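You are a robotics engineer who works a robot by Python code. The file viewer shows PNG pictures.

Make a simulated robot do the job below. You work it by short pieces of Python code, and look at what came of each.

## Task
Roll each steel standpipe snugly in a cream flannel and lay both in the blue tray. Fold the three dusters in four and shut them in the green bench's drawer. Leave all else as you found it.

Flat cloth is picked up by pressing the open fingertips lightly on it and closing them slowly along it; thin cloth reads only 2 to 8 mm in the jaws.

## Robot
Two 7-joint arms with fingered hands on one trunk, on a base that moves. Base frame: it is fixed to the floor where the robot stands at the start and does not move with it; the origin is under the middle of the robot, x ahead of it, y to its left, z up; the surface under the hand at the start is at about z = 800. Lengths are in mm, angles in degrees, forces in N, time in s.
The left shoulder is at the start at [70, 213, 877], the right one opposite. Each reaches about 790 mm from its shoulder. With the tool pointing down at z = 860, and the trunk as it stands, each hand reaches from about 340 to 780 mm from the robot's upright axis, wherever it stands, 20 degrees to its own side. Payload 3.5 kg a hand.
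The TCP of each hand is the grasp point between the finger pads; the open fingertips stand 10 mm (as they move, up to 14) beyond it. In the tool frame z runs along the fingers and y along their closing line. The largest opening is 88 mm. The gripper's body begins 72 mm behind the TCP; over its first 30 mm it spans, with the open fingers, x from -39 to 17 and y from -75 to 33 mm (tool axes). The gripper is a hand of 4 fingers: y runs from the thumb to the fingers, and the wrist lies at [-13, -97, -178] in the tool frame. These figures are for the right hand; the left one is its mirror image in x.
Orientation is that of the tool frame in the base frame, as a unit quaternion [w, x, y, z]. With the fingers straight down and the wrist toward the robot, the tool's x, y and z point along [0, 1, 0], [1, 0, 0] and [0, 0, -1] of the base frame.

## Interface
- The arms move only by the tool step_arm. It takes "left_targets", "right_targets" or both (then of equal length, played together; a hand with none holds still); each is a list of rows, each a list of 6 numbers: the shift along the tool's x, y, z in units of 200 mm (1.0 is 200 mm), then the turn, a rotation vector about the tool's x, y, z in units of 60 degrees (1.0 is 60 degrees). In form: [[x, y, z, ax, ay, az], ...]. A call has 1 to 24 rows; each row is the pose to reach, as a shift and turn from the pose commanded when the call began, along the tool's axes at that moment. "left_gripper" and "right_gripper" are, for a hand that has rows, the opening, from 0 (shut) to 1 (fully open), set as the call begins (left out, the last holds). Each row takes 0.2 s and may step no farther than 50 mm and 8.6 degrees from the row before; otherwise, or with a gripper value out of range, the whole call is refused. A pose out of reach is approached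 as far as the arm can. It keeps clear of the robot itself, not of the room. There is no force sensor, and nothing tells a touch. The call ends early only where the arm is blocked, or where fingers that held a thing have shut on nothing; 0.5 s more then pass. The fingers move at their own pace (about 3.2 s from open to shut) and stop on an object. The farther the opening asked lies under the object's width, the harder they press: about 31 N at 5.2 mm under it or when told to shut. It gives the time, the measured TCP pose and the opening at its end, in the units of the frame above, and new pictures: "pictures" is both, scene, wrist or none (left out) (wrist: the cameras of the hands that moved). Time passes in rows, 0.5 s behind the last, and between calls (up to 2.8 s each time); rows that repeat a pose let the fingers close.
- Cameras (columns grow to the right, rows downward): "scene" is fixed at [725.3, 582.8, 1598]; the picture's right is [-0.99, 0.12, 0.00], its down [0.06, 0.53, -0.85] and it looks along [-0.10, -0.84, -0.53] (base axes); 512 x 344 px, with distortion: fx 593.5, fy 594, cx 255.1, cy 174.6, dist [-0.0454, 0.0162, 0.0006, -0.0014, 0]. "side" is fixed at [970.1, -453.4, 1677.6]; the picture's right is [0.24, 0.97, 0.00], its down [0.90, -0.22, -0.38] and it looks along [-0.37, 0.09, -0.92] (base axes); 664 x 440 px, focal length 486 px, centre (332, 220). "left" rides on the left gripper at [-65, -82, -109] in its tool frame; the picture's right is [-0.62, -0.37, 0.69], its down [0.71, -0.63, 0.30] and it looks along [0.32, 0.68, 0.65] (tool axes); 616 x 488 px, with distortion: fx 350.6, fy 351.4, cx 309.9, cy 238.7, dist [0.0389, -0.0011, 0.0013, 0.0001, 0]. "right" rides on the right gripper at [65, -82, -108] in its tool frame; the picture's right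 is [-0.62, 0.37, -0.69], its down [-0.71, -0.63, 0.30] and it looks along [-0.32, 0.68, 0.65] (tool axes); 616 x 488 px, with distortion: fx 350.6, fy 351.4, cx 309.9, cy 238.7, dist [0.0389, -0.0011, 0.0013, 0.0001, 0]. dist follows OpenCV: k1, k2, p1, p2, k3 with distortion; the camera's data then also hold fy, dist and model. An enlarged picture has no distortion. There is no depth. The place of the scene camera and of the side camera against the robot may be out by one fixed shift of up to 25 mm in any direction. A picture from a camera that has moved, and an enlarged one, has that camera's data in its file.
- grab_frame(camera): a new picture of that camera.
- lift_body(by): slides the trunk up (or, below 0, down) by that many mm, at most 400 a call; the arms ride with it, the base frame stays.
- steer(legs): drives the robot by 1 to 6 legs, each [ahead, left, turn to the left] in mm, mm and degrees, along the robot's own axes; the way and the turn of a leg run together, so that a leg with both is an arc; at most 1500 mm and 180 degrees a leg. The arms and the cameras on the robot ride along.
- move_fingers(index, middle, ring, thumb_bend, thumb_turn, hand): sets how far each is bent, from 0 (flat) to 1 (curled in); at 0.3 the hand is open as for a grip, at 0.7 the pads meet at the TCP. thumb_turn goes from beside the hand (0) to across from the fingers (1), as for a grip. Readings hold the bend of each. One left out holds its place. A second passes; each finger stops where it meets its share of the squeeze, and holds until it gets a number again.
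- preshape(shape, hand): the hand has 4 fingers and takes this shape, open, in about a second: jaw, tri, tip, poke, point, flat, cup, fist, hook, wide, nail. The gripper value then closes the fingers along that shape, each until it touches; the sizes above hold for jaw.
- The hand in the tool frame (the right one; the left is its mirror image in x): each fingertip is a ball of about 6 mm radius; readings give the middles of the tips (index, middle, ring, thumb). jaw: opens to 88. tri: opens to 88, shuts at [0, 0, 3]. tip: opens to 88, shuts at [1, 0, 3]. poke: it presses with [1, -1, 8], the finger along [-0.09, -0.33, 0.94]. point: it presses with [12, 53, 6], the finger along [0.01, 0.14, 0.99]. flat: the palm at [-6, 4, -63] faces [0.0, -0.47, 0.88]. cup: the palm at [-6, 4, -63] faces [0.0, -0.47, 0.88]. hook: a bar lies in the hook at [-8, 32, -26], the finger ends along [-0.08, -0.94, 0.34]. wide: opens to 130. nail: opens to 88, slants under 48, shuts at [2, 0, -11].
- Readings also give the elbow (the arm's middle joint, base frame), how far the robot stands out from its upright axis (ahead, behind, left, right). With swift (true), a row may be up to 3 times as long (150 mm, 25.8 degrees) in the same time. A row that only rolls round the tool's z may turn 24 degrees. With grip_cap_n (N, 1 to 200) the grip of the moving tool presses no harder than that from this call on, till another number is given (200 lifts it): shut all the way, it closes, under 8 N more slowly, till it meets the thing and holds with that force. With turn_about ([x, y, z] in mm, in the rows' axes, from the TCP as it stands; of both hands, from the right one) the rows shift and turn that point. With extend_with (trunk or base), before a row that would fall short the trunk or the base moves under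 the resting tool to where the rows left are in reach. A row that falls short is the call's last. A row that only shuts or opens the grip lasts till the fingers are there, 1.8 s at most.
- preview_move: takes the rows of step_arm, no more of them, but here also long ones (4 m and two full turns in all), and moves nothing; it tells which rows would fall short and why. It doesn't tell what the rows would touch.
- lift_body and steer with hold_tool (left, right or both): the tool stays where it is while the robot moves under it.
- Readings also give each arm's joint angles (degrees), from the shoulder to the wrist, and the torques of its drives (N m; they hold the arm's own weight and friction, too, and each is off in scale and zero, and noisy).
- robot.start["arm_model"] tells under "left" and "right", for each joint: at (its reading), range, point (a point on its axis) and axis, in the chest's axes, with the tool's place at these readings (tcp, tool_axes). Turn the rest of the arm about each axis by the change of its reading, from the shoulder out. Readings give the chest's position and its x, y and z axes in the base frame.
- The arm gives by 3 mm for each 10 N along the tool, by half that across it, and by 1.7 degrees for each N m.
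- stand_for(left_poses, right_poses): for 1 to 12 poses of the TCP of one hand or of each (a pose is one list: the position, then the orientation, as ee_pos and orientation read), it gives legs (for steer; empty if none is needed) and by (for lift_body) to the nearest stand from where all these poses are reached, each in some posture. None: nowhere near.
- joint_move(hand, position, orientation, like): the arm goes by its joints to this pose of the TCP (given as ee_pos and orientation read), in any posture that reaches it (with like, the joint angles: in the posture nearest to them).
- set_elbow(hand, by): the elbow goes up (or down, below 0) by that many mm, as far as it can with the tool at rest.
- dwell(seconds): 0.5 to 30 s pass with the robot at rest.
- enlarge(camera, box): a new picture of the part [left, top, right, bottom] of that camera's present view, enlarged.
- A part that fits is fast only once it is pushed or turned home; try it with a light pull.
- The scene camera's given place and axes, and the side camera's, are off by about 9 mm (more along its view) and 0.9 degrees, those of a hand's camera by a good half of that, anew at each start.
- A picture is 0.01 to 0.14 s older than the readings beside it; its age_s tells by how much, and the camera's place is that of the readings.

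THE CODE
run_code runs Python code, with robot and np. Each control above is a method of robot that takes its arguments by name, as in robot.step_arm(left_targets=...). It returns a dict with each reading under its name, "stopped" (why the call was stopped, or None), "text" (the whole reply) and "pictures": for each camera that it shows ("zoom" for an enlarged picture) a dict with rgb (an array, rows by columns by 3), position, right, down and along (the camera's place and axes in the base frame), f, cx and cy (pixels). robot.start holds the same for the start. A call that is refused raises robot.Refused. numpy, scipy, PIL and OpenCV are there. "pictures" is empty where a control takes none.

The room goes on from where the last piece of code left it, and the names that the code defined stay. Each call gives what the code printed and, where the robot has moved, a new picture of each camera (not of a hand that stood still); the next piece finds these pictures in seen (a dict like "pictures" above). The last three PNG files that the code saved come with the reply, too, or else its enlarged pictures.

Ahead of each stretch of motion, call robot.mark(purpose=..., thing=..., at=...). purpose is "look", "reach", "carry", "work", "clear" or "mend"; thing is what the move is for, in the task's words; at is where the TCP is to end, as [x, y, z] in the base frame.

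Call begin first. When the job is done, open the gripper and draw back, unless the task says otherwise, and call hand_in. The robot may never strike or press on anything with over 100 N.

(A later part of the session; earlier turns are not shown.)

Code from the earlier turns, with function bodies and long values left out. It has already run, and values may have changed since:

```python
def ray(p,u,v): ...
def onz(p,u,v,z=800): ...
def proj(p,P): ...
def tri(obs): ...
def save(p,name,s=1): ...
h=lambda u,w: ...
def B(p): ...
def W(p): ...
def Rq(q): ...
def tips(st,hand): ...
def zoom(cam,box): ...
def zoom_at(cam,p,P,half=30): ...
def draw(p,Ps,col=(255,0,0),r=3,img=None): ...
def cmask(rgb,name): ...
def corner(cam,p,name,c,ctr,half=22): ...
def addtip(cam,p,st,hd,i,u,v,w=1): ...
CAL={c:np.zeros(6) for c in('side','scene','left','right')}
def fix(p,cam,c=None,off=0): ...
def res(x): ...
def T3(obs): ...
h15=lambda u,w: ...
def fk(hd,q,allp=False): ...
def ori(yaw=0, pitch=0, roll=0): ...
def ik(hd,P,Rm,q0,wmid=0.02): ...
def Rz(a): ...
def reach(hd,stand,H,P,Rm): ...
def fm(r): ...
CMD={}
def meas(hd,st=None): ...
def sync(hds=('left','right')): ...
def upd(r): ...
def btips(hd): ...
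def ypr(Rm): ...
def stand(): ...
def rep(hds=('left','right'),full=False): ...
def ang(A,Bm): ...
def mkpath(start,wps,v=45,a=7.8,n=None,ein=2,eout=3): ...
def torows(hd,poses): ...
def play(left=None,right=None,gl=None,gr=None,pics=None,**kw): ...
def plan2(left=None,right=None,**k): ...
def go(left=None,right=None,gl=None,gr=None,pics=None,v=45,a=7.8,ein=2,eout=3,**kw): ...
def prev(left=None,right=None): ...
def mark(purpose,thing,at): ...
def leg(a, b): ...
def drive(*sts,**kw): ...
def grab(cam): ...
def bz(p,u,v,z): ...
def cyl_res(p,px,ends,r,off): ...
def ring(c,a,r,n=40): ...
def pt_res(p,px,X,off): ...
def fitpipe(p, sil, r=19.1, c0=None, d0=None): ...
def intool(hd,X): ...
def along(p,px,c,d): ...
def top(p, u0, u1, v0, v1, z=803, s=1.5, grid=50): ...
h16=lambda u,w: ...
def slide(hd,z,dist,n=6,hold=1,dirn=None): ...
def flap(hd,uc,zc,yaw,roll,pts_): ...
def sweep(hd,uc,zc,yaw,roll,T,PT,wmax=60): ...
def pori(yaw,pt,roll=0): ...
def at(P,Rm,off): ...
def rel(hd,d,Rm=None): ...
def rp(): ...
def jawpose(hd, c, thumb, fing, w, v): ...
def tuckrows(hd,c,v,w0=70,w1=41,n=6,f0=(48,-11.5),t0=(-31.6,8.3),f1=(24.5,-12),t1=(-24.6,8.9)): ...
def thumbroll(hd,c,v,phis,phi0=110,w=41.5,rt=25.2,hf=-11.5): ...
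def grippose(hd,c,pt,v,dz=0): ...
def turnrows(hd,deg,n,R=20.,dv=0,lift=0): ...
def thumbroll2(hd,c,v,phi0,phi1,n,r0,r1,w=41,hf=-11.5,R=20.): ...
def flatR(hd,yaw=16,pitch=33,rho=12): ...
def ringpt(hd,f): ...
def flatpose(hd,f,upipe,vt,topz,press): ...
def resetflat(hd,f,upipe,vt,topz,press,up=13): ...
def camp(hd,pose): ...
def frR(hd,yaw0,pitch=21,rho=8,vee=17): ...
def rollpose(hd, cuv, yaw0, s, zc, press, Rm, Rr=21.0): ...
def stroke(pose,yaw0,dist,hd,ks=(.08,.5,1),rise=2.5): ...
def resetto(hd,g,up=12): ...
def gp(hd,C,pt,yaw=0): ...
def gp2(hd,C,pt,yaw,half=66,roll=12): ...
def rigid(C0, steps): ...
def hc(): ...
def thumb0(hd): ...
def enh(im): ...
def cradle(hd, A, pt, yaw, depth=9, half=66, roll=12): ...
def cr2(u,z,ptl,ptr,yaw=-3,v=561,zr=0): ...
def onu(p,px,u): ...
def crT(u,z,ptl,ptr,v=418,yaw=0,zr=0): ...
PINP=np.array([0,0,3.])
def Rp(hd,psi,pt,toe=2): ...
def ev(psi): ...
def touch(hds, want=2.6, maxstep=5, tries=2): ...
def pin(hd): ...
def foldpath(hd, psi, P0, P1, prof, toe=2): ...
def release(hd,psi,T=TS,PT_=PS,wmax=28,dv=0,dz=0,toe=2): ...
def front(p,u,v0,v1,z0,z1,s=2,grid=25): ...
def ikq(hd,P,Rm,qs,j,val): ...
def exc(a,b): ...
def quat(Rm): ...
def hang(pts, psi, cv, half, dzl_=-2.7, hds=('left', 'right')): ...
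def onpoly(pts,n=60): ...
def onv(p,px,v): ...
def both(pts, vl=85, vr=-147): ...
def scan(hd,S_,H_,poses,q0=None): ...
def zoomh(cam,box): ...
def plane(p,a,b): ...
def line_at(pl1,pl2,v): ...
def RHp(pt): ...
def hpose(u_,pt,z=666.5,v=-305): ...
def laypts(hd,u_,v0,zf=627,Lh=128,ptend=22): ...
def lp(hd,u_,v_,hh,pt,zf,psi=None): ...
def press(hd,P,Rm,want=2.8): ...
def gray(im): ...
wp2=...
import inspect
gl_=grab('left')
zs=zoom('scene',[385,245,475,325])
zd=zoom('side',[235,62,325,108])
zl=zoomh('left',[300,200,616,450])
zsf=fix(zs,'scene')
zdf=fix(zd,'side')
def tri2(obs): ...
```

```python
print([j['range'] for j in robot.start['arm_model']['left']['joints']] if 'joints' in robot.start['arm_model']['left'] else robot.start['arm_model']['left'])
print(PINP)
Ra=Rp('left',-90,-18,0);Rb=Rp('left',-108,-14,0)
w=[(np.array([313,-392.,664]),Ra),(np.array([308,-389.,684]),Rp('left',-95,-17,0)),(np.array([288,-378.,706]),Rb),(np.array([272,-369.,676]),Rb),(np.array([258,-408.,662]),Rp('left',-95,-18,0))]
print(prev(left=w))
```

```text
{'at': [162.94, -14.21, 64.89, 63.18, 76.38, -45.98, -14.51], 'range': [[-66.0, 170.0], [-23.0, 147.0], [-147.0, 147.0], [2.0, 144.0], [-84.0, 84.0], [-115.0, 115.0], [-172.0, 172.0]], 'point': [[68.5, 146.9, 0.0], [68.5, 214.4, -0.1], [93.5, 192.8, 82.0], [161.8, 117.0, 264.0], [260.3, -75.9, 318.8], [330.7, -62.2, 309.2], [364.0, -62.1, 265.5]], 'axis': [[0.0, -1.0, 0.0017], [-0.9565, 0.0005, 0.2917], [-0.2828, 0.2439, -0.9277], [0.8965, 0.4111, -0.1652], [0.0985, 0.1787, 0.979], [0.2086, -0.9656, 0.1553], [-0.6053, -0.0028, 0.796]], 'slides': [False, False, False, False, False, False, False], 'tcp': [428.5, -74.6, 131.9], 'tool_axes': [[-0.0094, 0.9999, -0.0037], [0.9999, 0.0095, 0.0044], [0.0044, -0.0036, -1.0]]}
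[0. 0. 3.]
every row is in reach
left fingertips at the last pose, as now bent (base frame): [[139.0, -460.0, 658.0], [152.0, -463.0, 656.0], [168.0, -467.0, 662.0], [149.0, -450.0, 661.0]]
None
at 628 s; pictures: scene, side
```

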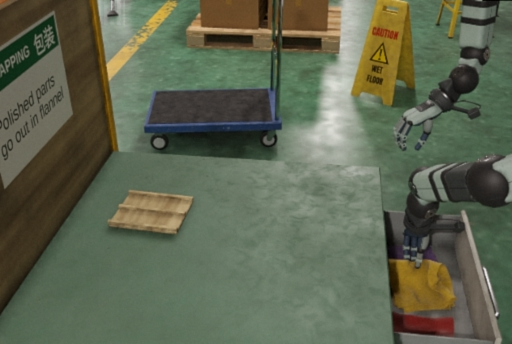

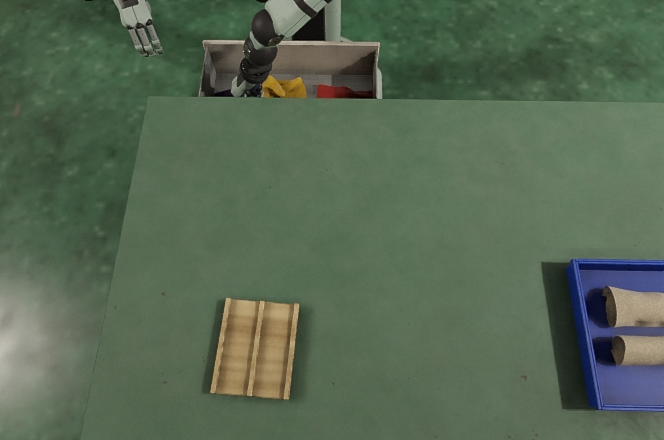

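```python
mark('mend','yellow duster',[292,-380,704])
p0=CMD['left'][0].copy()
rows=[(p0+[0,0,dz],Ra) for dz in (0,0.5,1.5,4)]
rows+=mkpath(rows[-1],[(np.array([308,-389.,686]),Rp('left',-95,-17,0)),(np.array([292,-380.,704]),Rb)],v=18,ein=1,eout=2)
play(left=rows,gl=36)
rep(('left',))
def look3(sb=[385,245,475,325],db=[235,62,325,108],hd='left'):
    global zs,zd,gl_
    zs=zoomh('scene',sb); zd=zoomh('side',db); gl_=grab(hd)
    save(enh(zs['rgb']),'/tmp/a.png',2);save(enh(zd['rgb']),'/tmp/b.png',1.5);save(enh(gl_['rgb']),'/tmp/c.png',1.5)
look3()
```

```text
t 630.7 stand [ -61.8 -302.     0. ] H 1197.7
  left [ 292.2 -380.3  703.8] ypr [-108.1  -13.9   -2. ] err [ 0.2 -0.3 -0.2] w 35.0 q [68, -2, 67, 72, 44, 0, -125]
at 631 s; pictures: scene, left, side, a.png, b.png, c.png
```

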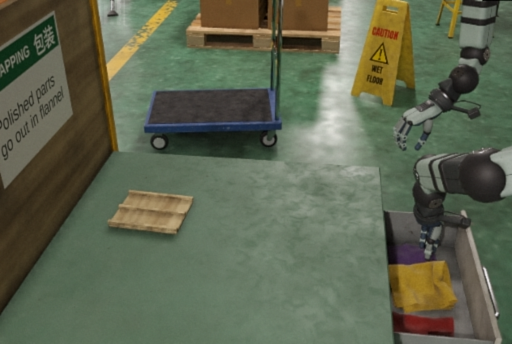

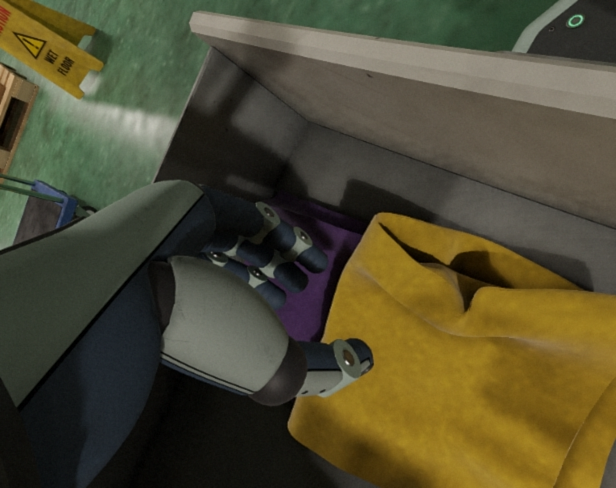

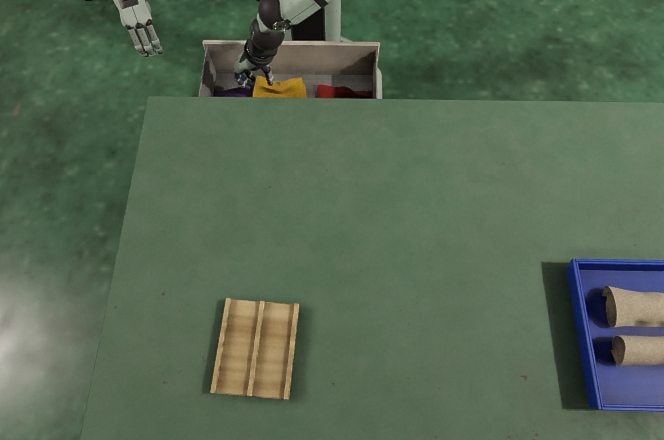

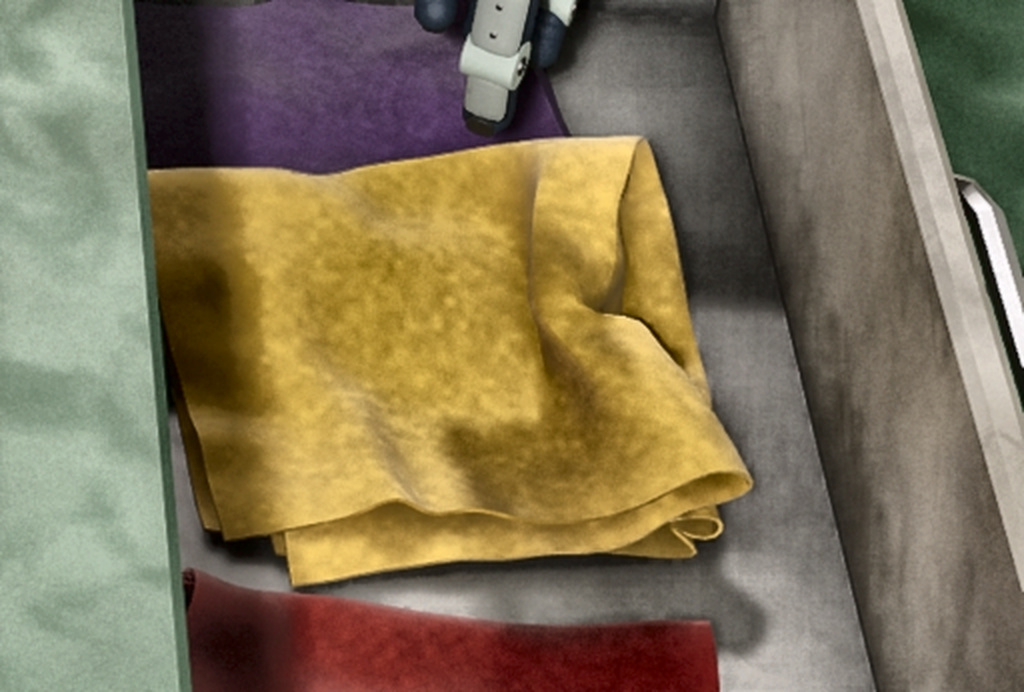

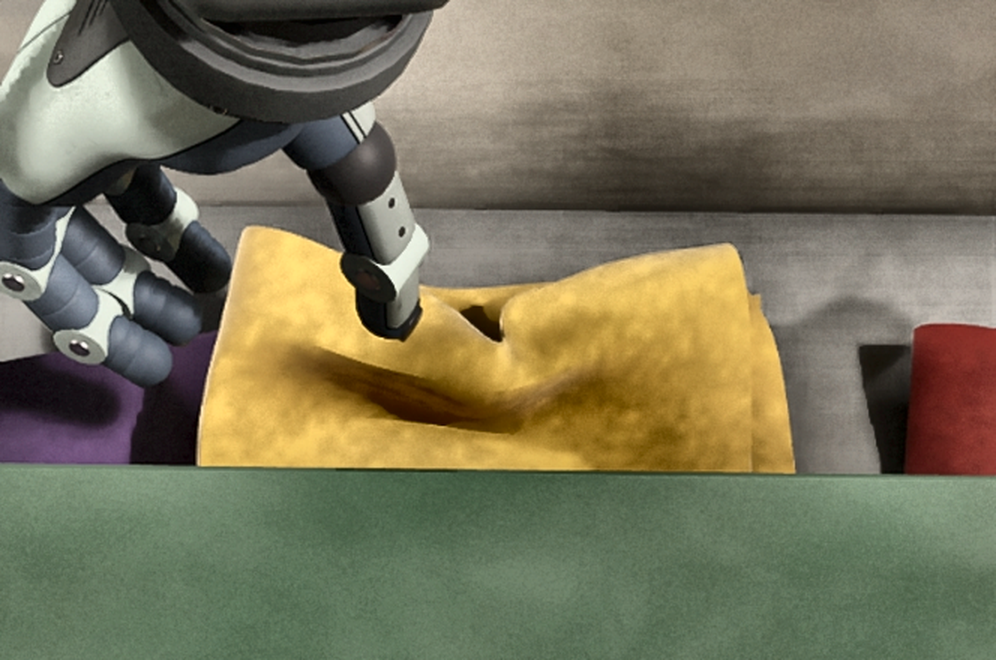

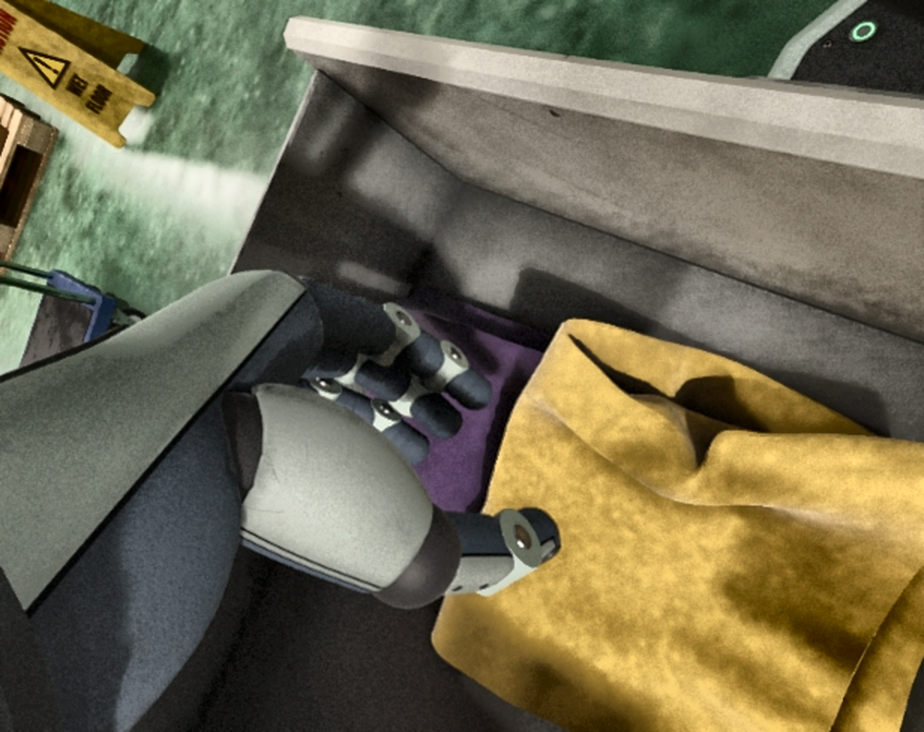

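```python
for nm,a,b,c in (('ridge end',(641,138),(246,228),(570,320)),('kink',(600,312),(502,343),(700,468)),('kink top',(630,317),(508,298),(725,432)),('top corner',(750,483),(735,246),None),('bot corner',(720,525),(757,295),None)):
    obs=[(zs,np.array(a)/2),(zd,np.array(b)/1.5)]
    print(nm,tri2(obs), tri2(obs+[(gl_,np.array(c)/1.5)]) if c else '')
print('far ridge', tri2([(zs,np.array((125,172))/2),(gl_,np.array((435,640))/1.5)]))
t1=top(zs,210,420,-470,-220,z=645,s=3);t2=top(gl_,210,420,-470,-220,z=645,s=3)
save(np.hstack([t1,t2]),'/tmp/a.png')
```

```text
ridge end (array([ 251.7, -398.6,  672.7]), array([0.2, 0.2])) (array([ 248.8, -397.8,  669.8]), array([3.8, 1.5, 5. ]))
kink (array([ 268.8, -341.1,  656.6]), array([1.5, 1.5])) (array([ 268.9, -339.6,  657.3]), array([1.8, 2. , 1.9]))
kink top (array([ 260. , -339.4,  658.8]), array([0.3, 0.3])) (array([ 257.9, -338.9,  657.4]), array([2.5, 1.1, 3.4]))
top corner (array([ 235. , -289.3,  647.8]), array([0.4, 0.4])) 
bot corner (array([ 241.3, -284.4,  637.3]), array([0.1, 0.1])) 
far ridge (array([ 388.4, -395.5,  645.2]), array([3.4, 3.4]))
at 631 s; pictures: a.png
```

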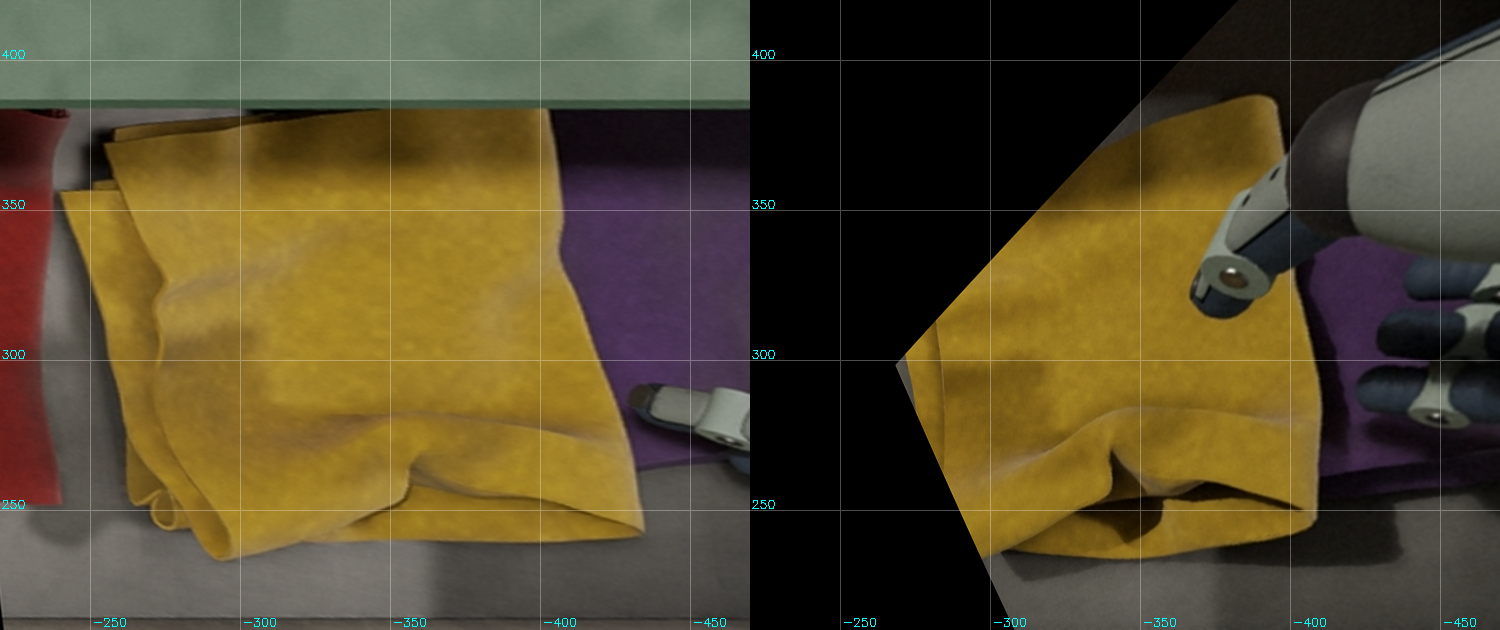

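```python
import itertools
CB=np.array(list(itertools.product(np.linspace(-95,-40,6),np.linspace(-135,-55,6),(-140,-115,-93))),float)
def camclear(p,Rm,ztop=737):
    P=p+CB@Rm.T
    du=np.maximum(0,np.maximum(194-P[:,0],P[:,0]-206));dz=np.maximum(0,P[:,2]-ztop)
    return np.hypot(du,dz).min().round(1),P[:,2].min().round(1),P[:,0].min().round(1)
def tp(p,Rm,w):
    T=np.array([[-5,6+w/2,2],[9,6+w/2,3],[23,6+w/2,0],[0,-6-w/2,2.]]);return np.round(p+T@Rm.T,1)
for roll in (-10,10):
    Rm=Rz(-105)@pori(0,0,roll);p=np.array([255,-350,638.])
    print(roll,camclear(p,Rm),tp(p,Rm,60).tolist())
```

```text
-10 (np.float64(7.2), np.float64(736.5), np.float64(194.5)) [[240.6, -383.4, 636.9], [253.7, -386.9, 633.5], [267.6, -390.6, 634.0], [264.0, -315.1, 636.0]]
10 (np.float64(0.0), np.float64(713.1), np.float64(155.4)) [[241.3, -383.6, 635.2], [254.7, -387.2, 636.6], [267.6, -390.6, 642.0], [264.7, -315.3, 636.0]]
at 631 s; pictures: none, as the robot has not moved
```

```python
for yaw,pt,roll in ((-115,3,-13),(-120,3,-12),(-112,2,-14)):
    Rm=Rz(yaw)@pori(0,pt,roll)
    for p,w_ in ((np.array([262,-344,641.]),16),(np.array([256,-352,642.]),70)):
        print(yaw,pt,roll,camclear(p,Rm),tp(p,Rm,w_).tolist())
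Rs=Rz(-112)@pori(0,2,-14)
wpA=[(np.array([288,-356,680.]),Rz(-110)@pori(0,-4,-9)),(np.array([280,-346,652.]),Rs),(np.array([266,-344,643.]),Rs),(np.array([258,-344,642.]),Rs)]
prev(left=wpA)
```

```text
-115 3 -13 (np.float64(21.2), np.float64(733.4), np.float64(222.8)) [[251.3, -354.5, 640.9], [263.3, -360.3, 636.8], [276.3, -366.4, 636.6], [267.5, -331.2, 638.3]]
-115 3 -13 (np.float64(17.6), np.float64(734.4), np.float64(216.8)) [[233.9, -386.9, 643.3], [245.9, -392.8, 639.2], [258.9, -398.8, 639.0], [272.9, -314.8, 637.9]]
-120 3 -12 (np.float64(25.5), np.float64(733.1), np.float64(228.6)) [[250.4, -353.5, 640.8], [262.0, -360.4, 636.9], [274.4, -367.6, 637.0], [268.6, -331.8, 638.3]]
-120 3 -12 (np.float64(20.9), np.float64(734.1), np.float64(222.6)) [[230.9, -384.8, 643.2], [242.5, -391.8, 639.3], [254.9, -398.9, 639.4], [276.1, -316.4, 637.9]]
-112 2 -14 (np.float64(20.3), np.float64(736.1), np.float64(219.5)) [[251.8, -355.0, 640.8], [264.1, -360.1, 636.4], [277.4, -365.5, 635.9], [266.8, -330.9, 638.6]]
-112 2 -14 (np.float64(17.9), np.float64(737.1), np.float64(213.5)) [[235.7, -388.0, 642.7], [248.0, -393.2, 638.3], [261.3, -398.5, 637.9], [270.9, -313.9, 638.6]]
every row is in reach
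left fingertips at the last pose, as now bent (base frame): [[143.0, -415.0, 640.0], [154.0, -423.0, 638.0], [165.0, -432.0, 636.0], [176.0, -378.0, 638.0]]
at 631 s; pictures: scene, side
```

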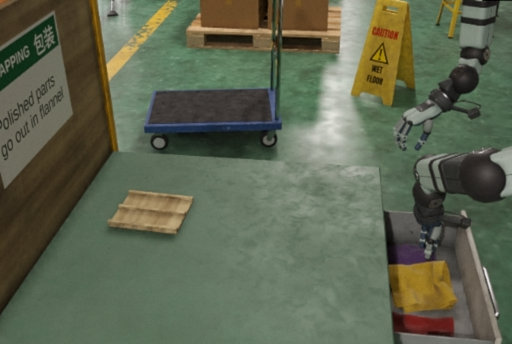

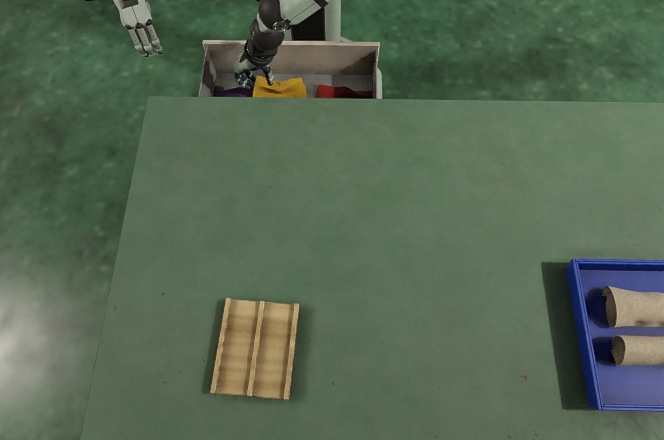

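```python
WS=np.array([[8,-50,-105],[10,-70,-135],[13,-97,-178],[15,-115,-210.]])
def wclear(p,Rm,r=44):
    P=p+WS@Rm.T;du=np.maximum(0,411-P[:,0]);dz=np.maximum(0,np.maximum(P[:,2]-800,755-P[:,2]))
    return (np.hypot(du,dz)-r).min().round(1)
Rs=Rz(-107)@pori(0,2,-13)
wpA=[(np.array([288,-356,680.]),Rz(-106)@pori(0,-4,-7)),(np.array([279,-346,652.]),Rz(-105)@pori(0,1,-11)),(np.array([267,-344,643.]),Rs),(np.array([259,-344,642.]),Rs)]
for p,Rm in wpA+[(np.array([256,-352,643.]),Rs)]: print(p,camclear(p,Rm),wclear(p,Rm),tp(p,Rm,16).tolist())
ok=all(camclear(p,Rm)[0]>8 and wclear(p,Rm)>8 for p,Rm in wpA)
if ok:
    mark('mend','yellow duster',wpA[-1][0])
    go(left=wpA,gl=16,v=14,ein=2,eout=2)
    rep(('left',));look3()
```

```text
[ 288. -356.  680.] (np.float64(52.8), np.float64(780.8), np.float64(221.4)) 38.8 [[279.2, -367.9, 677.7], [292.5, -371.5, 675.0], [306.1, -375.5, 676.2], [291.7, -342.4, 679.0]]
[ 279. -346.  652.] (np.float64(27.7), np.float64(748.6), np.float64(220.8)) 21.0 [[270.3, -358.2, 651.2], [283.3, -361.7, 647.6], [297.2, -365.4, 647.9], [282.2, -332.4, 649.8]]
[ 267. -344.  643.] (np.float64(18.7), np.float64(737.8), np.float64(215.7)) 19.5 [[257.8, -355.9, 642.7], [270.6, -359.9, 638.5], [284.3, -364.1, 638.3], [270.6, -330.6, 640.6]]
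[ 259. -344.  642.] (np.float64(15.1), np.float64(736.8), np.float64(207.7)) 25.3 [[249.8, -355.9, 641.7], [262.6, -359.9, 637.5], [276.3, -364.1, 637.3], [262.6, -330.6, 639.6]]
[ 256. -352.  643.] (np.float64(15.8), np.float64(737.8), np.float64(204.7)) 28.3 [[246.8, -363.9, 642.7], [259.6, -367.9, 638.5], [273.3, -372.1, 638.3], [259.6, -338.6, 640.6]]
t 632.8 stand [ -61.8 -302.     0. ] H 1197.1
  left [ 259.4 -344.1  641.7] ypr [-107.     1.8  -13. ] err [ 0.4 -0.1 -0.3] w 17.3 q [56, 4, 65, 57, 34, -23, -136]
at 633 s; pictures: scene, left, side, a.png, b.png, c.png
```

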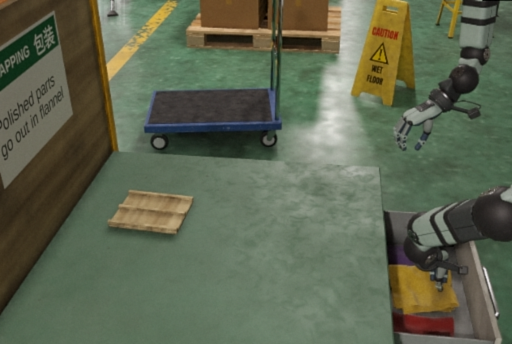

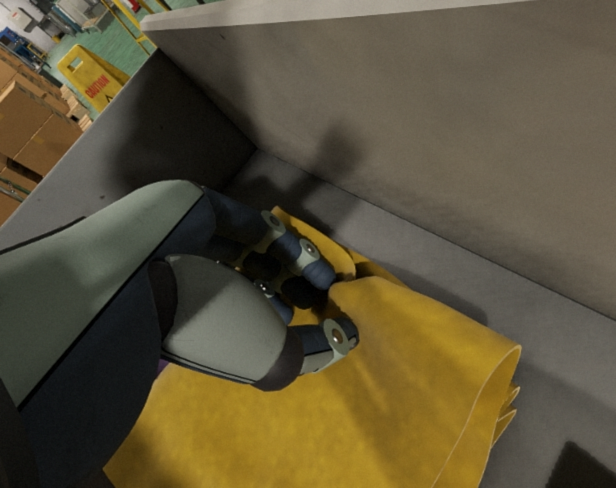

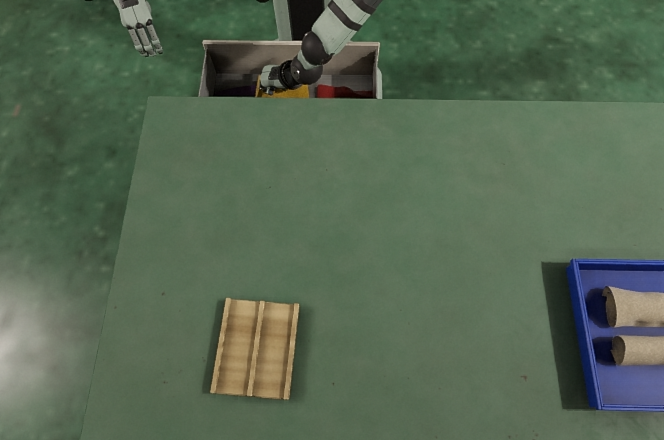

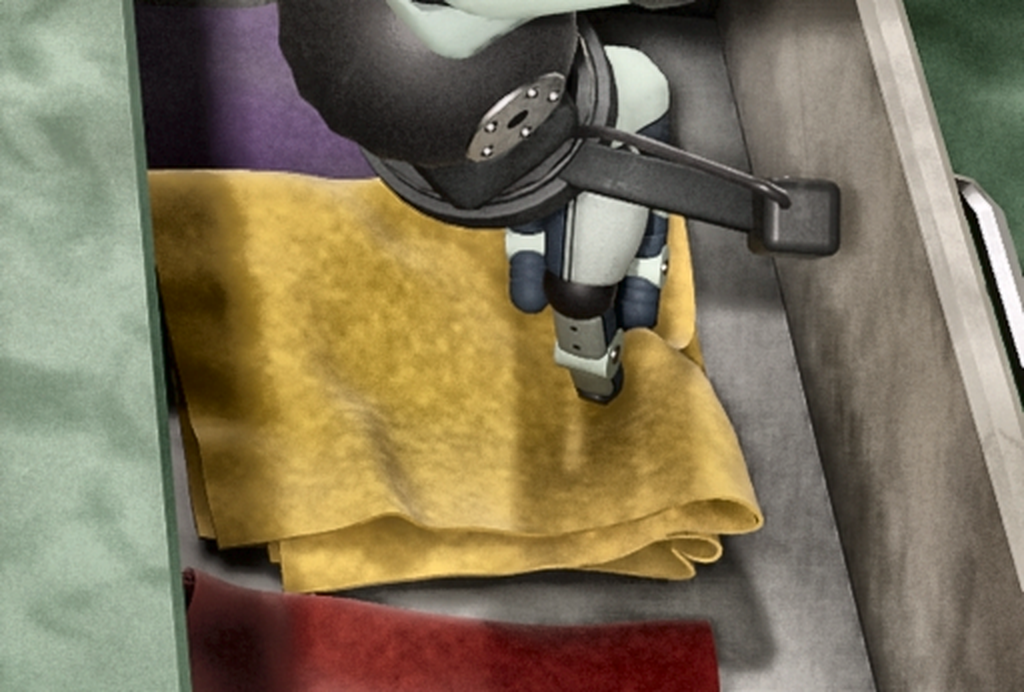

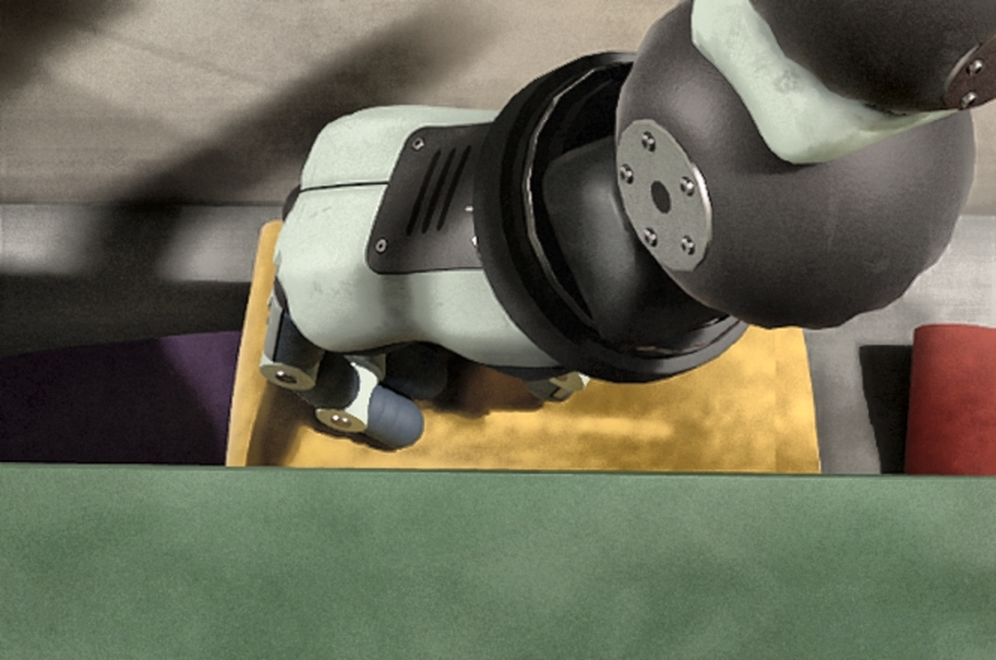

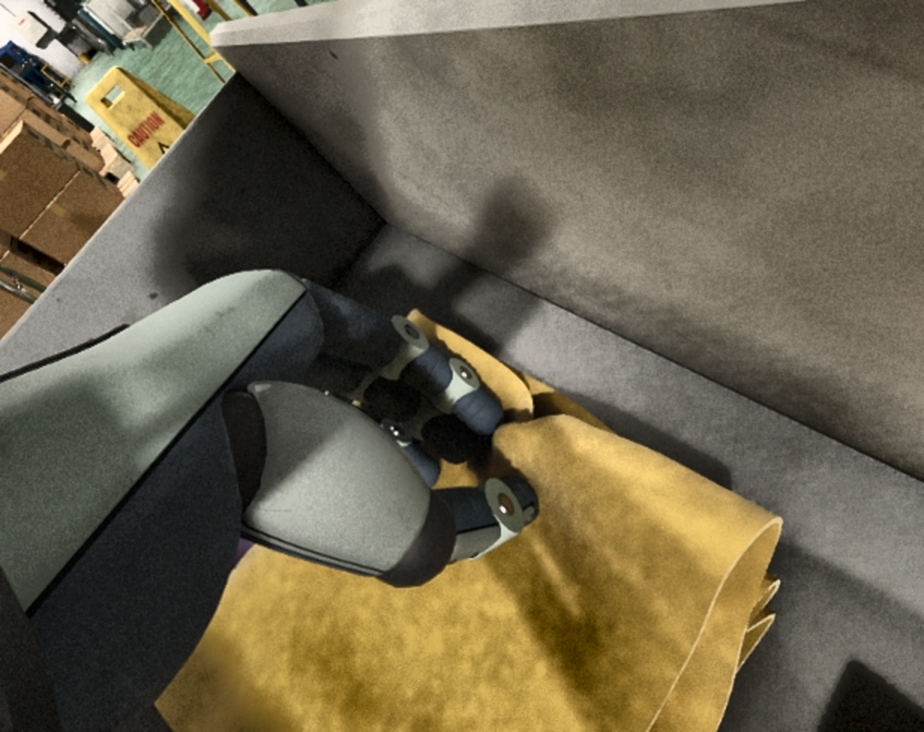

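```python
p0=CMD['left'][0].copy()
rows=[(p0+np.array([2,-16,1.5])*min(1,(i+1)/7),Rs) for i in range(8)]
play(left=rows,gl=58)
rep(('left',));look3()
```

```text
t 634.5 stand [ -61.8 -302.     0. ] H 1197.1
  left [ 261.2 -359.7  643.2] ypr [-107.     1.8  -13. ] err [ 0.2  0.3 -0.3] w 55.3 q [56, 1, 65, 55, 34, -23, -136]
at 635 s; pictures: scene, left, side, a.png, b.png, c.png
```

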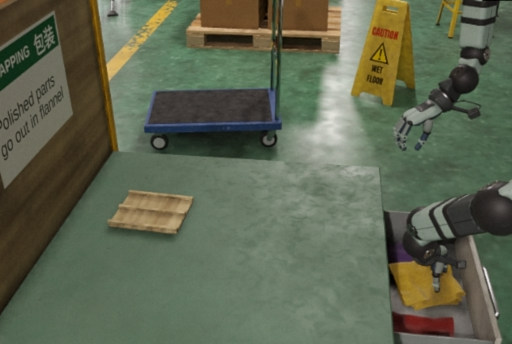

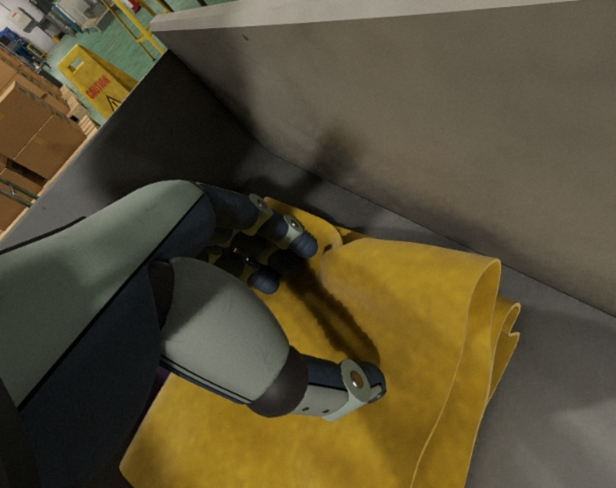

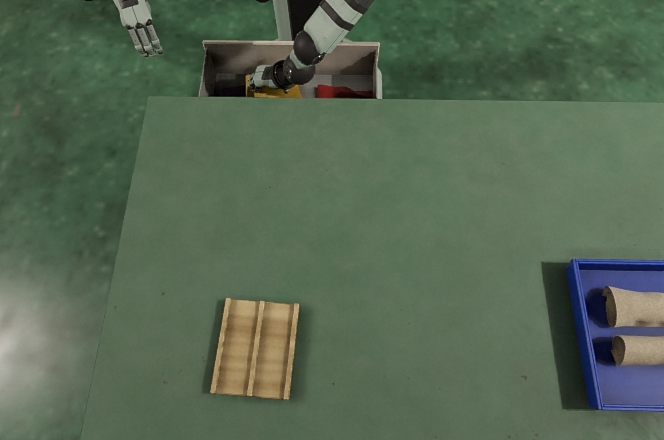

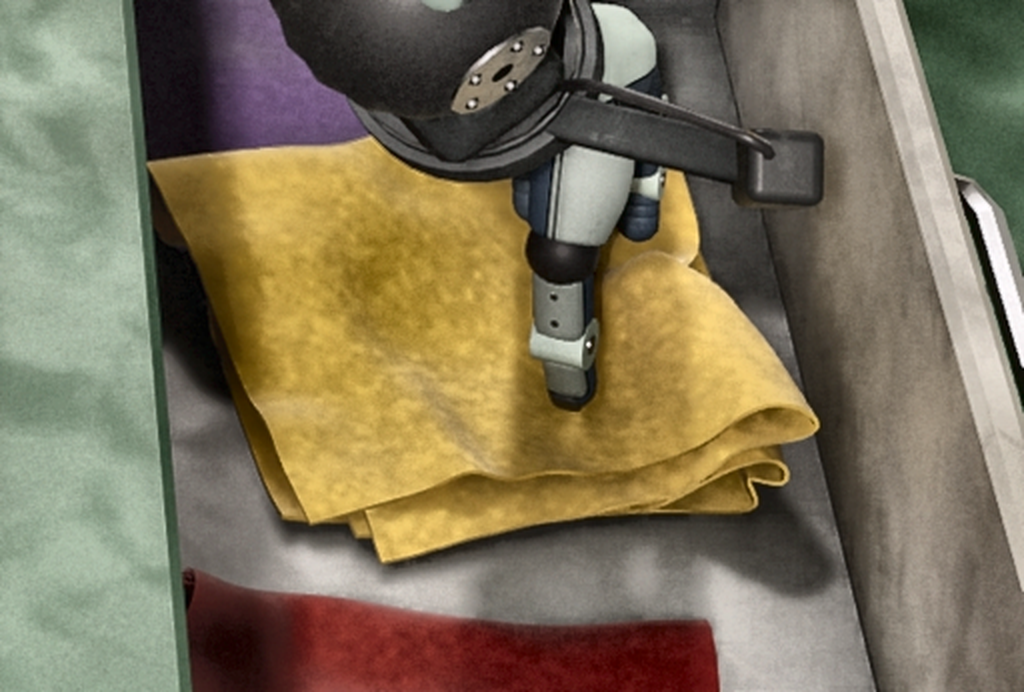

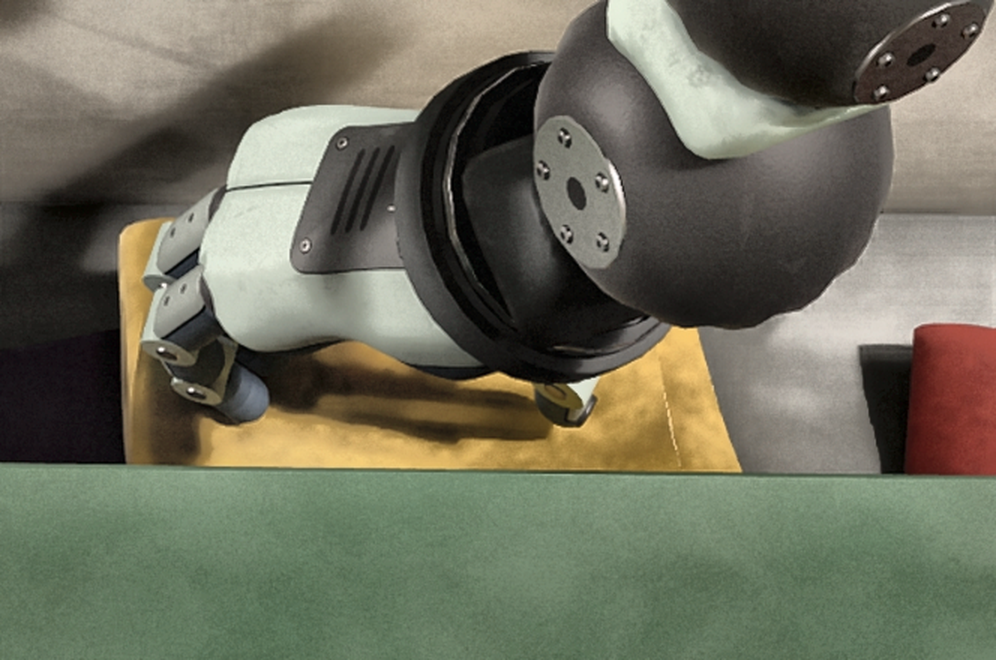

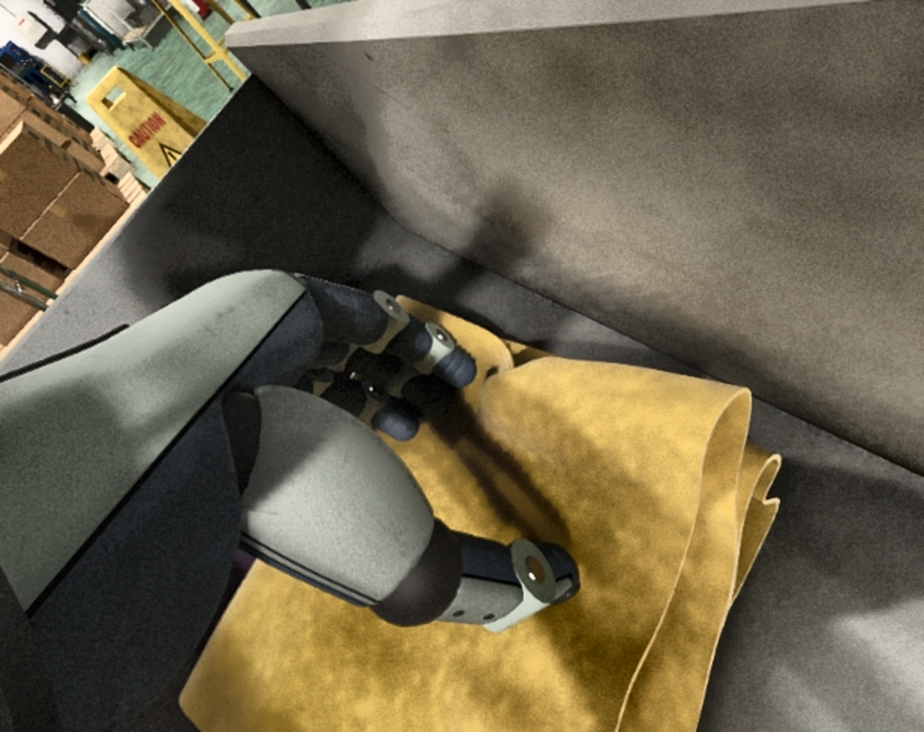

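```python
print(np.round(btips('left'),1))
p0,R0=CMD['left'];wnow=58
F0=p0+R0@np.array([9,6+wnow/2,3.])
def byf(F,Rm,w_): return (F-Rm@np.array([9,6+w_/2,3.]),Rm)
R1=Rz(-107)@pori(0,9,-13)
rowsA=[byf(F0+[1*t,0,0],Rz(-107)@pori(0,2+7*t,-13),wnow) for t in (.3,.65,.9,1)]
rowsB=[byf(F0+[1+0.8*i,0.5*i,0],Rz(-107)@pori(0,9-0.36*i,-13),min(82,wnow+5.5*i)) for i in range(1,7)]
for (p,Rm),w_ in zip(rowsA+rowsB,[58]*4+[min(82,wnow+5.5*i) for i in range(1,7)]): print(np.round(p,1),camclear(p,Rm),wclear(p,Rm),tp(p,Rm,w_)[[1,3]].tolist())
```

```text
[[ 245.7 -391.5  642.2]
 [ 258.1 -396.   639.9]
 [ 272.3 -399.5  638.9]
 [ 270.5 -325.8  640.4]]
[ 291.9 -409.7  645.5] (np.float64(132.6), np.float64(744.8), np.float64(330.3)) 36.7 [[258.8, -396.0, 639.8], [321.2, -428.7, 643.1]]
[ 292.3 -409.4  645.6] (np.float64(134.7), np.float64(746.5), np.float64(332.6)) 35.3 [[259.1, -396.0, 639.8], [321.6, -428.5, 643.7]]
[ 292.6 -409.3  645.7] (np.float64(136.2), np.float64(746.9), np.float64(334.2)) 33.9 [[259.4, -396.0, 639.8], [321.9, -428.4, 644.1]]
[ 292.7 -409.2  645.7] (np.float64(136.8), np.float64(747.0), np.float64(334.8)) 33.4 [[259.5, -396.0, 639.8], [322.0, -428.3, 644.2]]
[ 295.8 -410.3  645.7] (np.float64(139.6), np.float64(747.0), np.float64(337.6)) 30.6 [[260.3, -395.5, 639.8], [327.4, -430.9, 644.2]]
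[ 298.8 -411.4  645.7] (np.float64(142.3), np.float64(747.0), np.float64(340.4)) 27.7 [[261.1, -395.0, 639.8], [332.7, -433.6, 644.1]]
[ 301.9 -412.4  645.7] (np.float64(145.1), np.float64(746.9), np.float64(343.2)) 24.9 [[261.9, -394.5, 639.8], [338.1, -436.2, 644.1]]
[ 305.  -413.5  645.7] (np.float64(147.8), np.float64(746.8), np.float64(346.0)) 22.1 [[262.7, -394.0, 639.8], [343.4, -438.8, 644.0]]
[ 306.6 -413.6  645.7] (np.float64(149.2), np.float64(746.7), np.float64(347.4)) 20.7 [[263.5, -393.5, 639.8], [345.9, -439.4, 643.9]]
[ 307.4 -413.1  645.6] (np.float64(149.7), np.float64(746.6), np.float64(347.9)) 20.1 [[264.3, -393.0, 639.8], [346.7, -439.0, 643.7]]
at 635 s; pictures: none, as the robot has not moved
```

```python
R0=np.array([[0,1,0],[1,0,0],[0,0,-1.]])
print(np.abs(Rz(-107)@pori(0,2,-13)-Rs).max(), ypr(CMD['left'][1]))
rowsA=[byf(F0+[1*t,0,0],Rz(-107)@pori(0,2+8*t,-13),wnow) for t in (.3,.65,.9,1)]
rowsB=[byf(F0+[1+0.8*i,0.5*i,0],Rz(-107)@pori(0,10-0.45*min(i,4.4),-13),min(82,wnow+5.5*i)) for i in range(1,7)]
for (p,Rm),w_ in zip(rowsA+rowsB,[58]*4+[min(82,wnow+5.5*i) for i in range(1,7)]): print(np.round(p,1),camclear(p,Rm),wclear(p,Rm),tp(p,Rm,w_)[[1,3]].tolist())
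```

```text
0.0 [-107.    2.  -13.]
[ 261.3 -359.9  642. ] (np.float64(13.6), np.float64(731.0), np.float64(211.4)) 18.4 [[258.8, -396.0, 639.8], [271.1, -326.5, 637.4]]
[ 261.7 -359.8  640.3] (np.float64(10.4), np.float64(722.2), np.float64(213.2)) 11.6 [[259.1, -396.0, 639.8], [271.4, -326.7, 634.0]]
[ 262.  -359.8  639.1] (np.float64(9.4), np.float64(715.8), np.float64(214.5)) 7.1 [[259.4, -396.0, 639.8], [271.5, -326.9, 631.5]]
[ 262.1 -359.8  638.6] (np.float64(9.3), np.float64(713.2), np.float64(215.1)) 5.4 [[259.5, -396.0, 639.8], [271.6, -327.1, 630.6]]
[ 263.6 -356.7  638.4] (np.float64(10.8), np.float64(714.2), np.float64(216.4)) 4.6 [[260.3, -395.5, 639.8], [274.0, -321.3, 630.2]]
[ 265.2 -353.6  638.3] (np.float64(12.2), np.float64(715.3), np.float64(217.8)) 3.9 [[261.1, -395.0, 639.8], [276.4, -315.5, 629.9]]
[ 266.8 -350.5  638.2] (np.float64(13.6), np.float64(716.3), np.float64(219.1)) 3.3 [[261.9, -394.5, 639.8], [278.8, -309.8, 629.7]]
[ 268.4 -347.4  638.1] (np.float64(15.1), np.float64(717.5), np.float64(220.5)) 2.7 [[262.7, -394.0, 639.8], [281.2, -304.0, 629.6]]
[ 269.5 -345.9  638.1] (np.float64(16.1), np.float64(717.9), np.float64(221.5)) 2.1 [[263.5, -393.5, 639.8], [282.6, -301.6, 629.6]]
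[ 270.3 -345.4  638.1] (np.float64(16.9), np.float64(717.9), np.float64(222.3)) 1.4 [[264.3, -393.0, 639.8], [283.4, -301.1, 629.6]]
at 635 s; pictures: none, as the robot has not moved
```

```python
rowsA=[byf(F0+[0,0,-0.7*t],Rz(-107)@pori(0,2+7.4*t,-13+1.5*t),wnow) for t in (.3,.65,.9,1)]
rowsB=[byf(F0+[0.15*i,0.7*i,-0.7],Rz(-107)@pori(0,9.4-0.45*min(i,4.4),-11.5),min(82,wnow+5.5*i)) for i in range(1,7)]
for (p,Rm),w_ in zip(rowsA+rowsB,[58]*4+[min(82,wnow+5.5*i) for i in range(1,7)]): print(np.round(p,1),camclear(p,Rm),wclear(p,Rm),tp(p,Rm,w_)[[1,3]].tolist())
assert all(camclear(p,Rm)[0]>3 and wclear(p,Rm)>5 for p,Rm in rowsA+rowsB)
play(left=rowsA)
rep(('left',));print(np.round(btips('left'),1))
```

```text
[ 261.  -359.9  641.9] (np.float64(12.6), np.float64(731.1), np.float64(210.1)) 20.5 [[258.5, -396.0, 639.6], [270.7, -326.5, 637.3]]
[ 261.  -359.8  639.9] (np.float64(7.8), np.float64(722.5), np.float64(210.5)) 16.2 [[258.5, -396.0, 639.3], [270.7, -326.7, 633.9]]
[ 260.9 -359.8  638.6] (np.float64(5.2), np.float64(716.3), np.float64(210.7)) 13.5 [[258.5, -396.0, 639.1], [270.6, -326.9, 631.4]]
[ 260.9 -359.8  638. ] (np.float64(4.8), np.float64(713.8), np.float64(210.7)) 12.5 [[258.5, -396.0, 639.1], [270.5, -327.0, 630.4]]
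[ 261.9 -356.5  637.9] (np.float64(5.6), np.float64(714.8), np.float64(211.5)) 12.4 [[258.6, -395.3, 639.1], [272.3, -321.0, 630.1]]
[ 262.8 -353.2  637.8] (np.float64(6.4), np.float64(715.8), np.float64(212.2)) 12.3 [[258.8, -394.6, 639.1], [274.1, -315.1, 629.8]]
[ 263.8 -349.9  637.7] (np.float64(7.2), np.float64(716.9), np.float64(212.9)) 12.2 [[258.9, -393.9, 639.1], [275.8, -309.1, 629.7]]
[ 264.7 -346.6  637.7] (np.float64(8.0), np.float64(718.1), np.float64(213.6)) 12.2 [[259.1, -393.2, 639.1], [277.6, -303.1, 629.7]]
[ 265.2 -344.9  637.7] (np.float64(8.4), np.float64(718.5), np.float64(214.0)) 12.1 [[259.2, -392.5, 639.1], [278.3, -300.5, 629.7]]
[ 265.3 -344.2  637.7] (np.float64(8.6), np.float64(718.5), np.float64(214.1)) 12.0 [[259.4, -391.8, 639.1], [278.5, -299.8, 629.7]]
t 635.8 stand [ -61.8 -302.     0. ] H 1197.2
  left [ 261.3 -359.7  638.4] ypr [-107.2    9.   -11.4] err [0.4 0.1 0.4] w 55.5 q [54, 3, 65, 52, 29, -30, -140]
[[ 245.8 -391.3  641.6]
 [ 258.2 -396.1  639.8]
 [ 272.4 -399.7  639.2]
 [ 270.6 -326.4  631.1]]
at 636 s; pictures: scene, left, side
```

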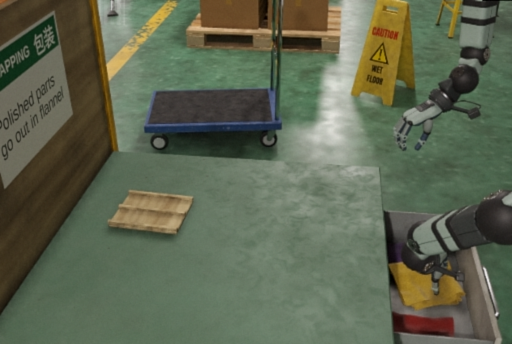

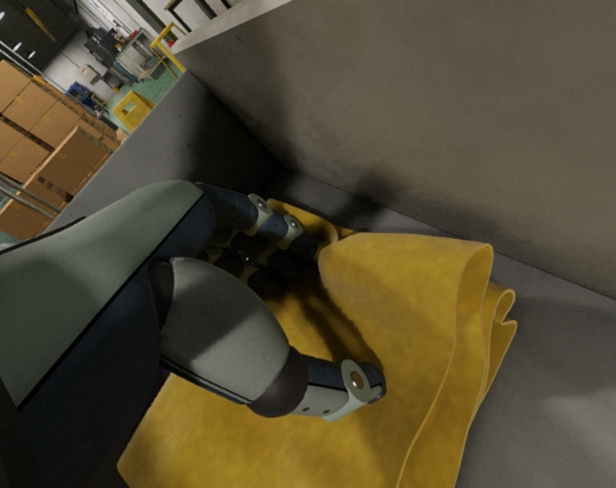

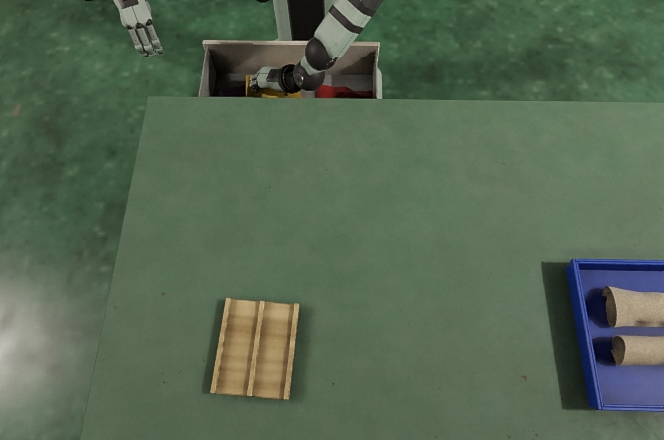

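```python
play(left=rowsB,gl=82)
rep(('left',));print(np.round(btips('left'),1));look3()
```

```text
t 637.5 stand [ -61.8 -302.     0. ] H 1197.2
  left [ 265.6 -344.   638. ] ypr [-107.2    7.2  -11.4] err [0.3 0.3 0.3] w 80.2 q [55, 5, 64, 54, 29, -29, -139]
[[ 246.6 -386.7  641.4]
 [ 259.3 -392.8  639.6]
 [ 272.1 -396.2  638. ]
 [ 277.8 -299.4  630.5]]
at 638 s; pictures: scene, left, side, a.png, b.png, c.png
```

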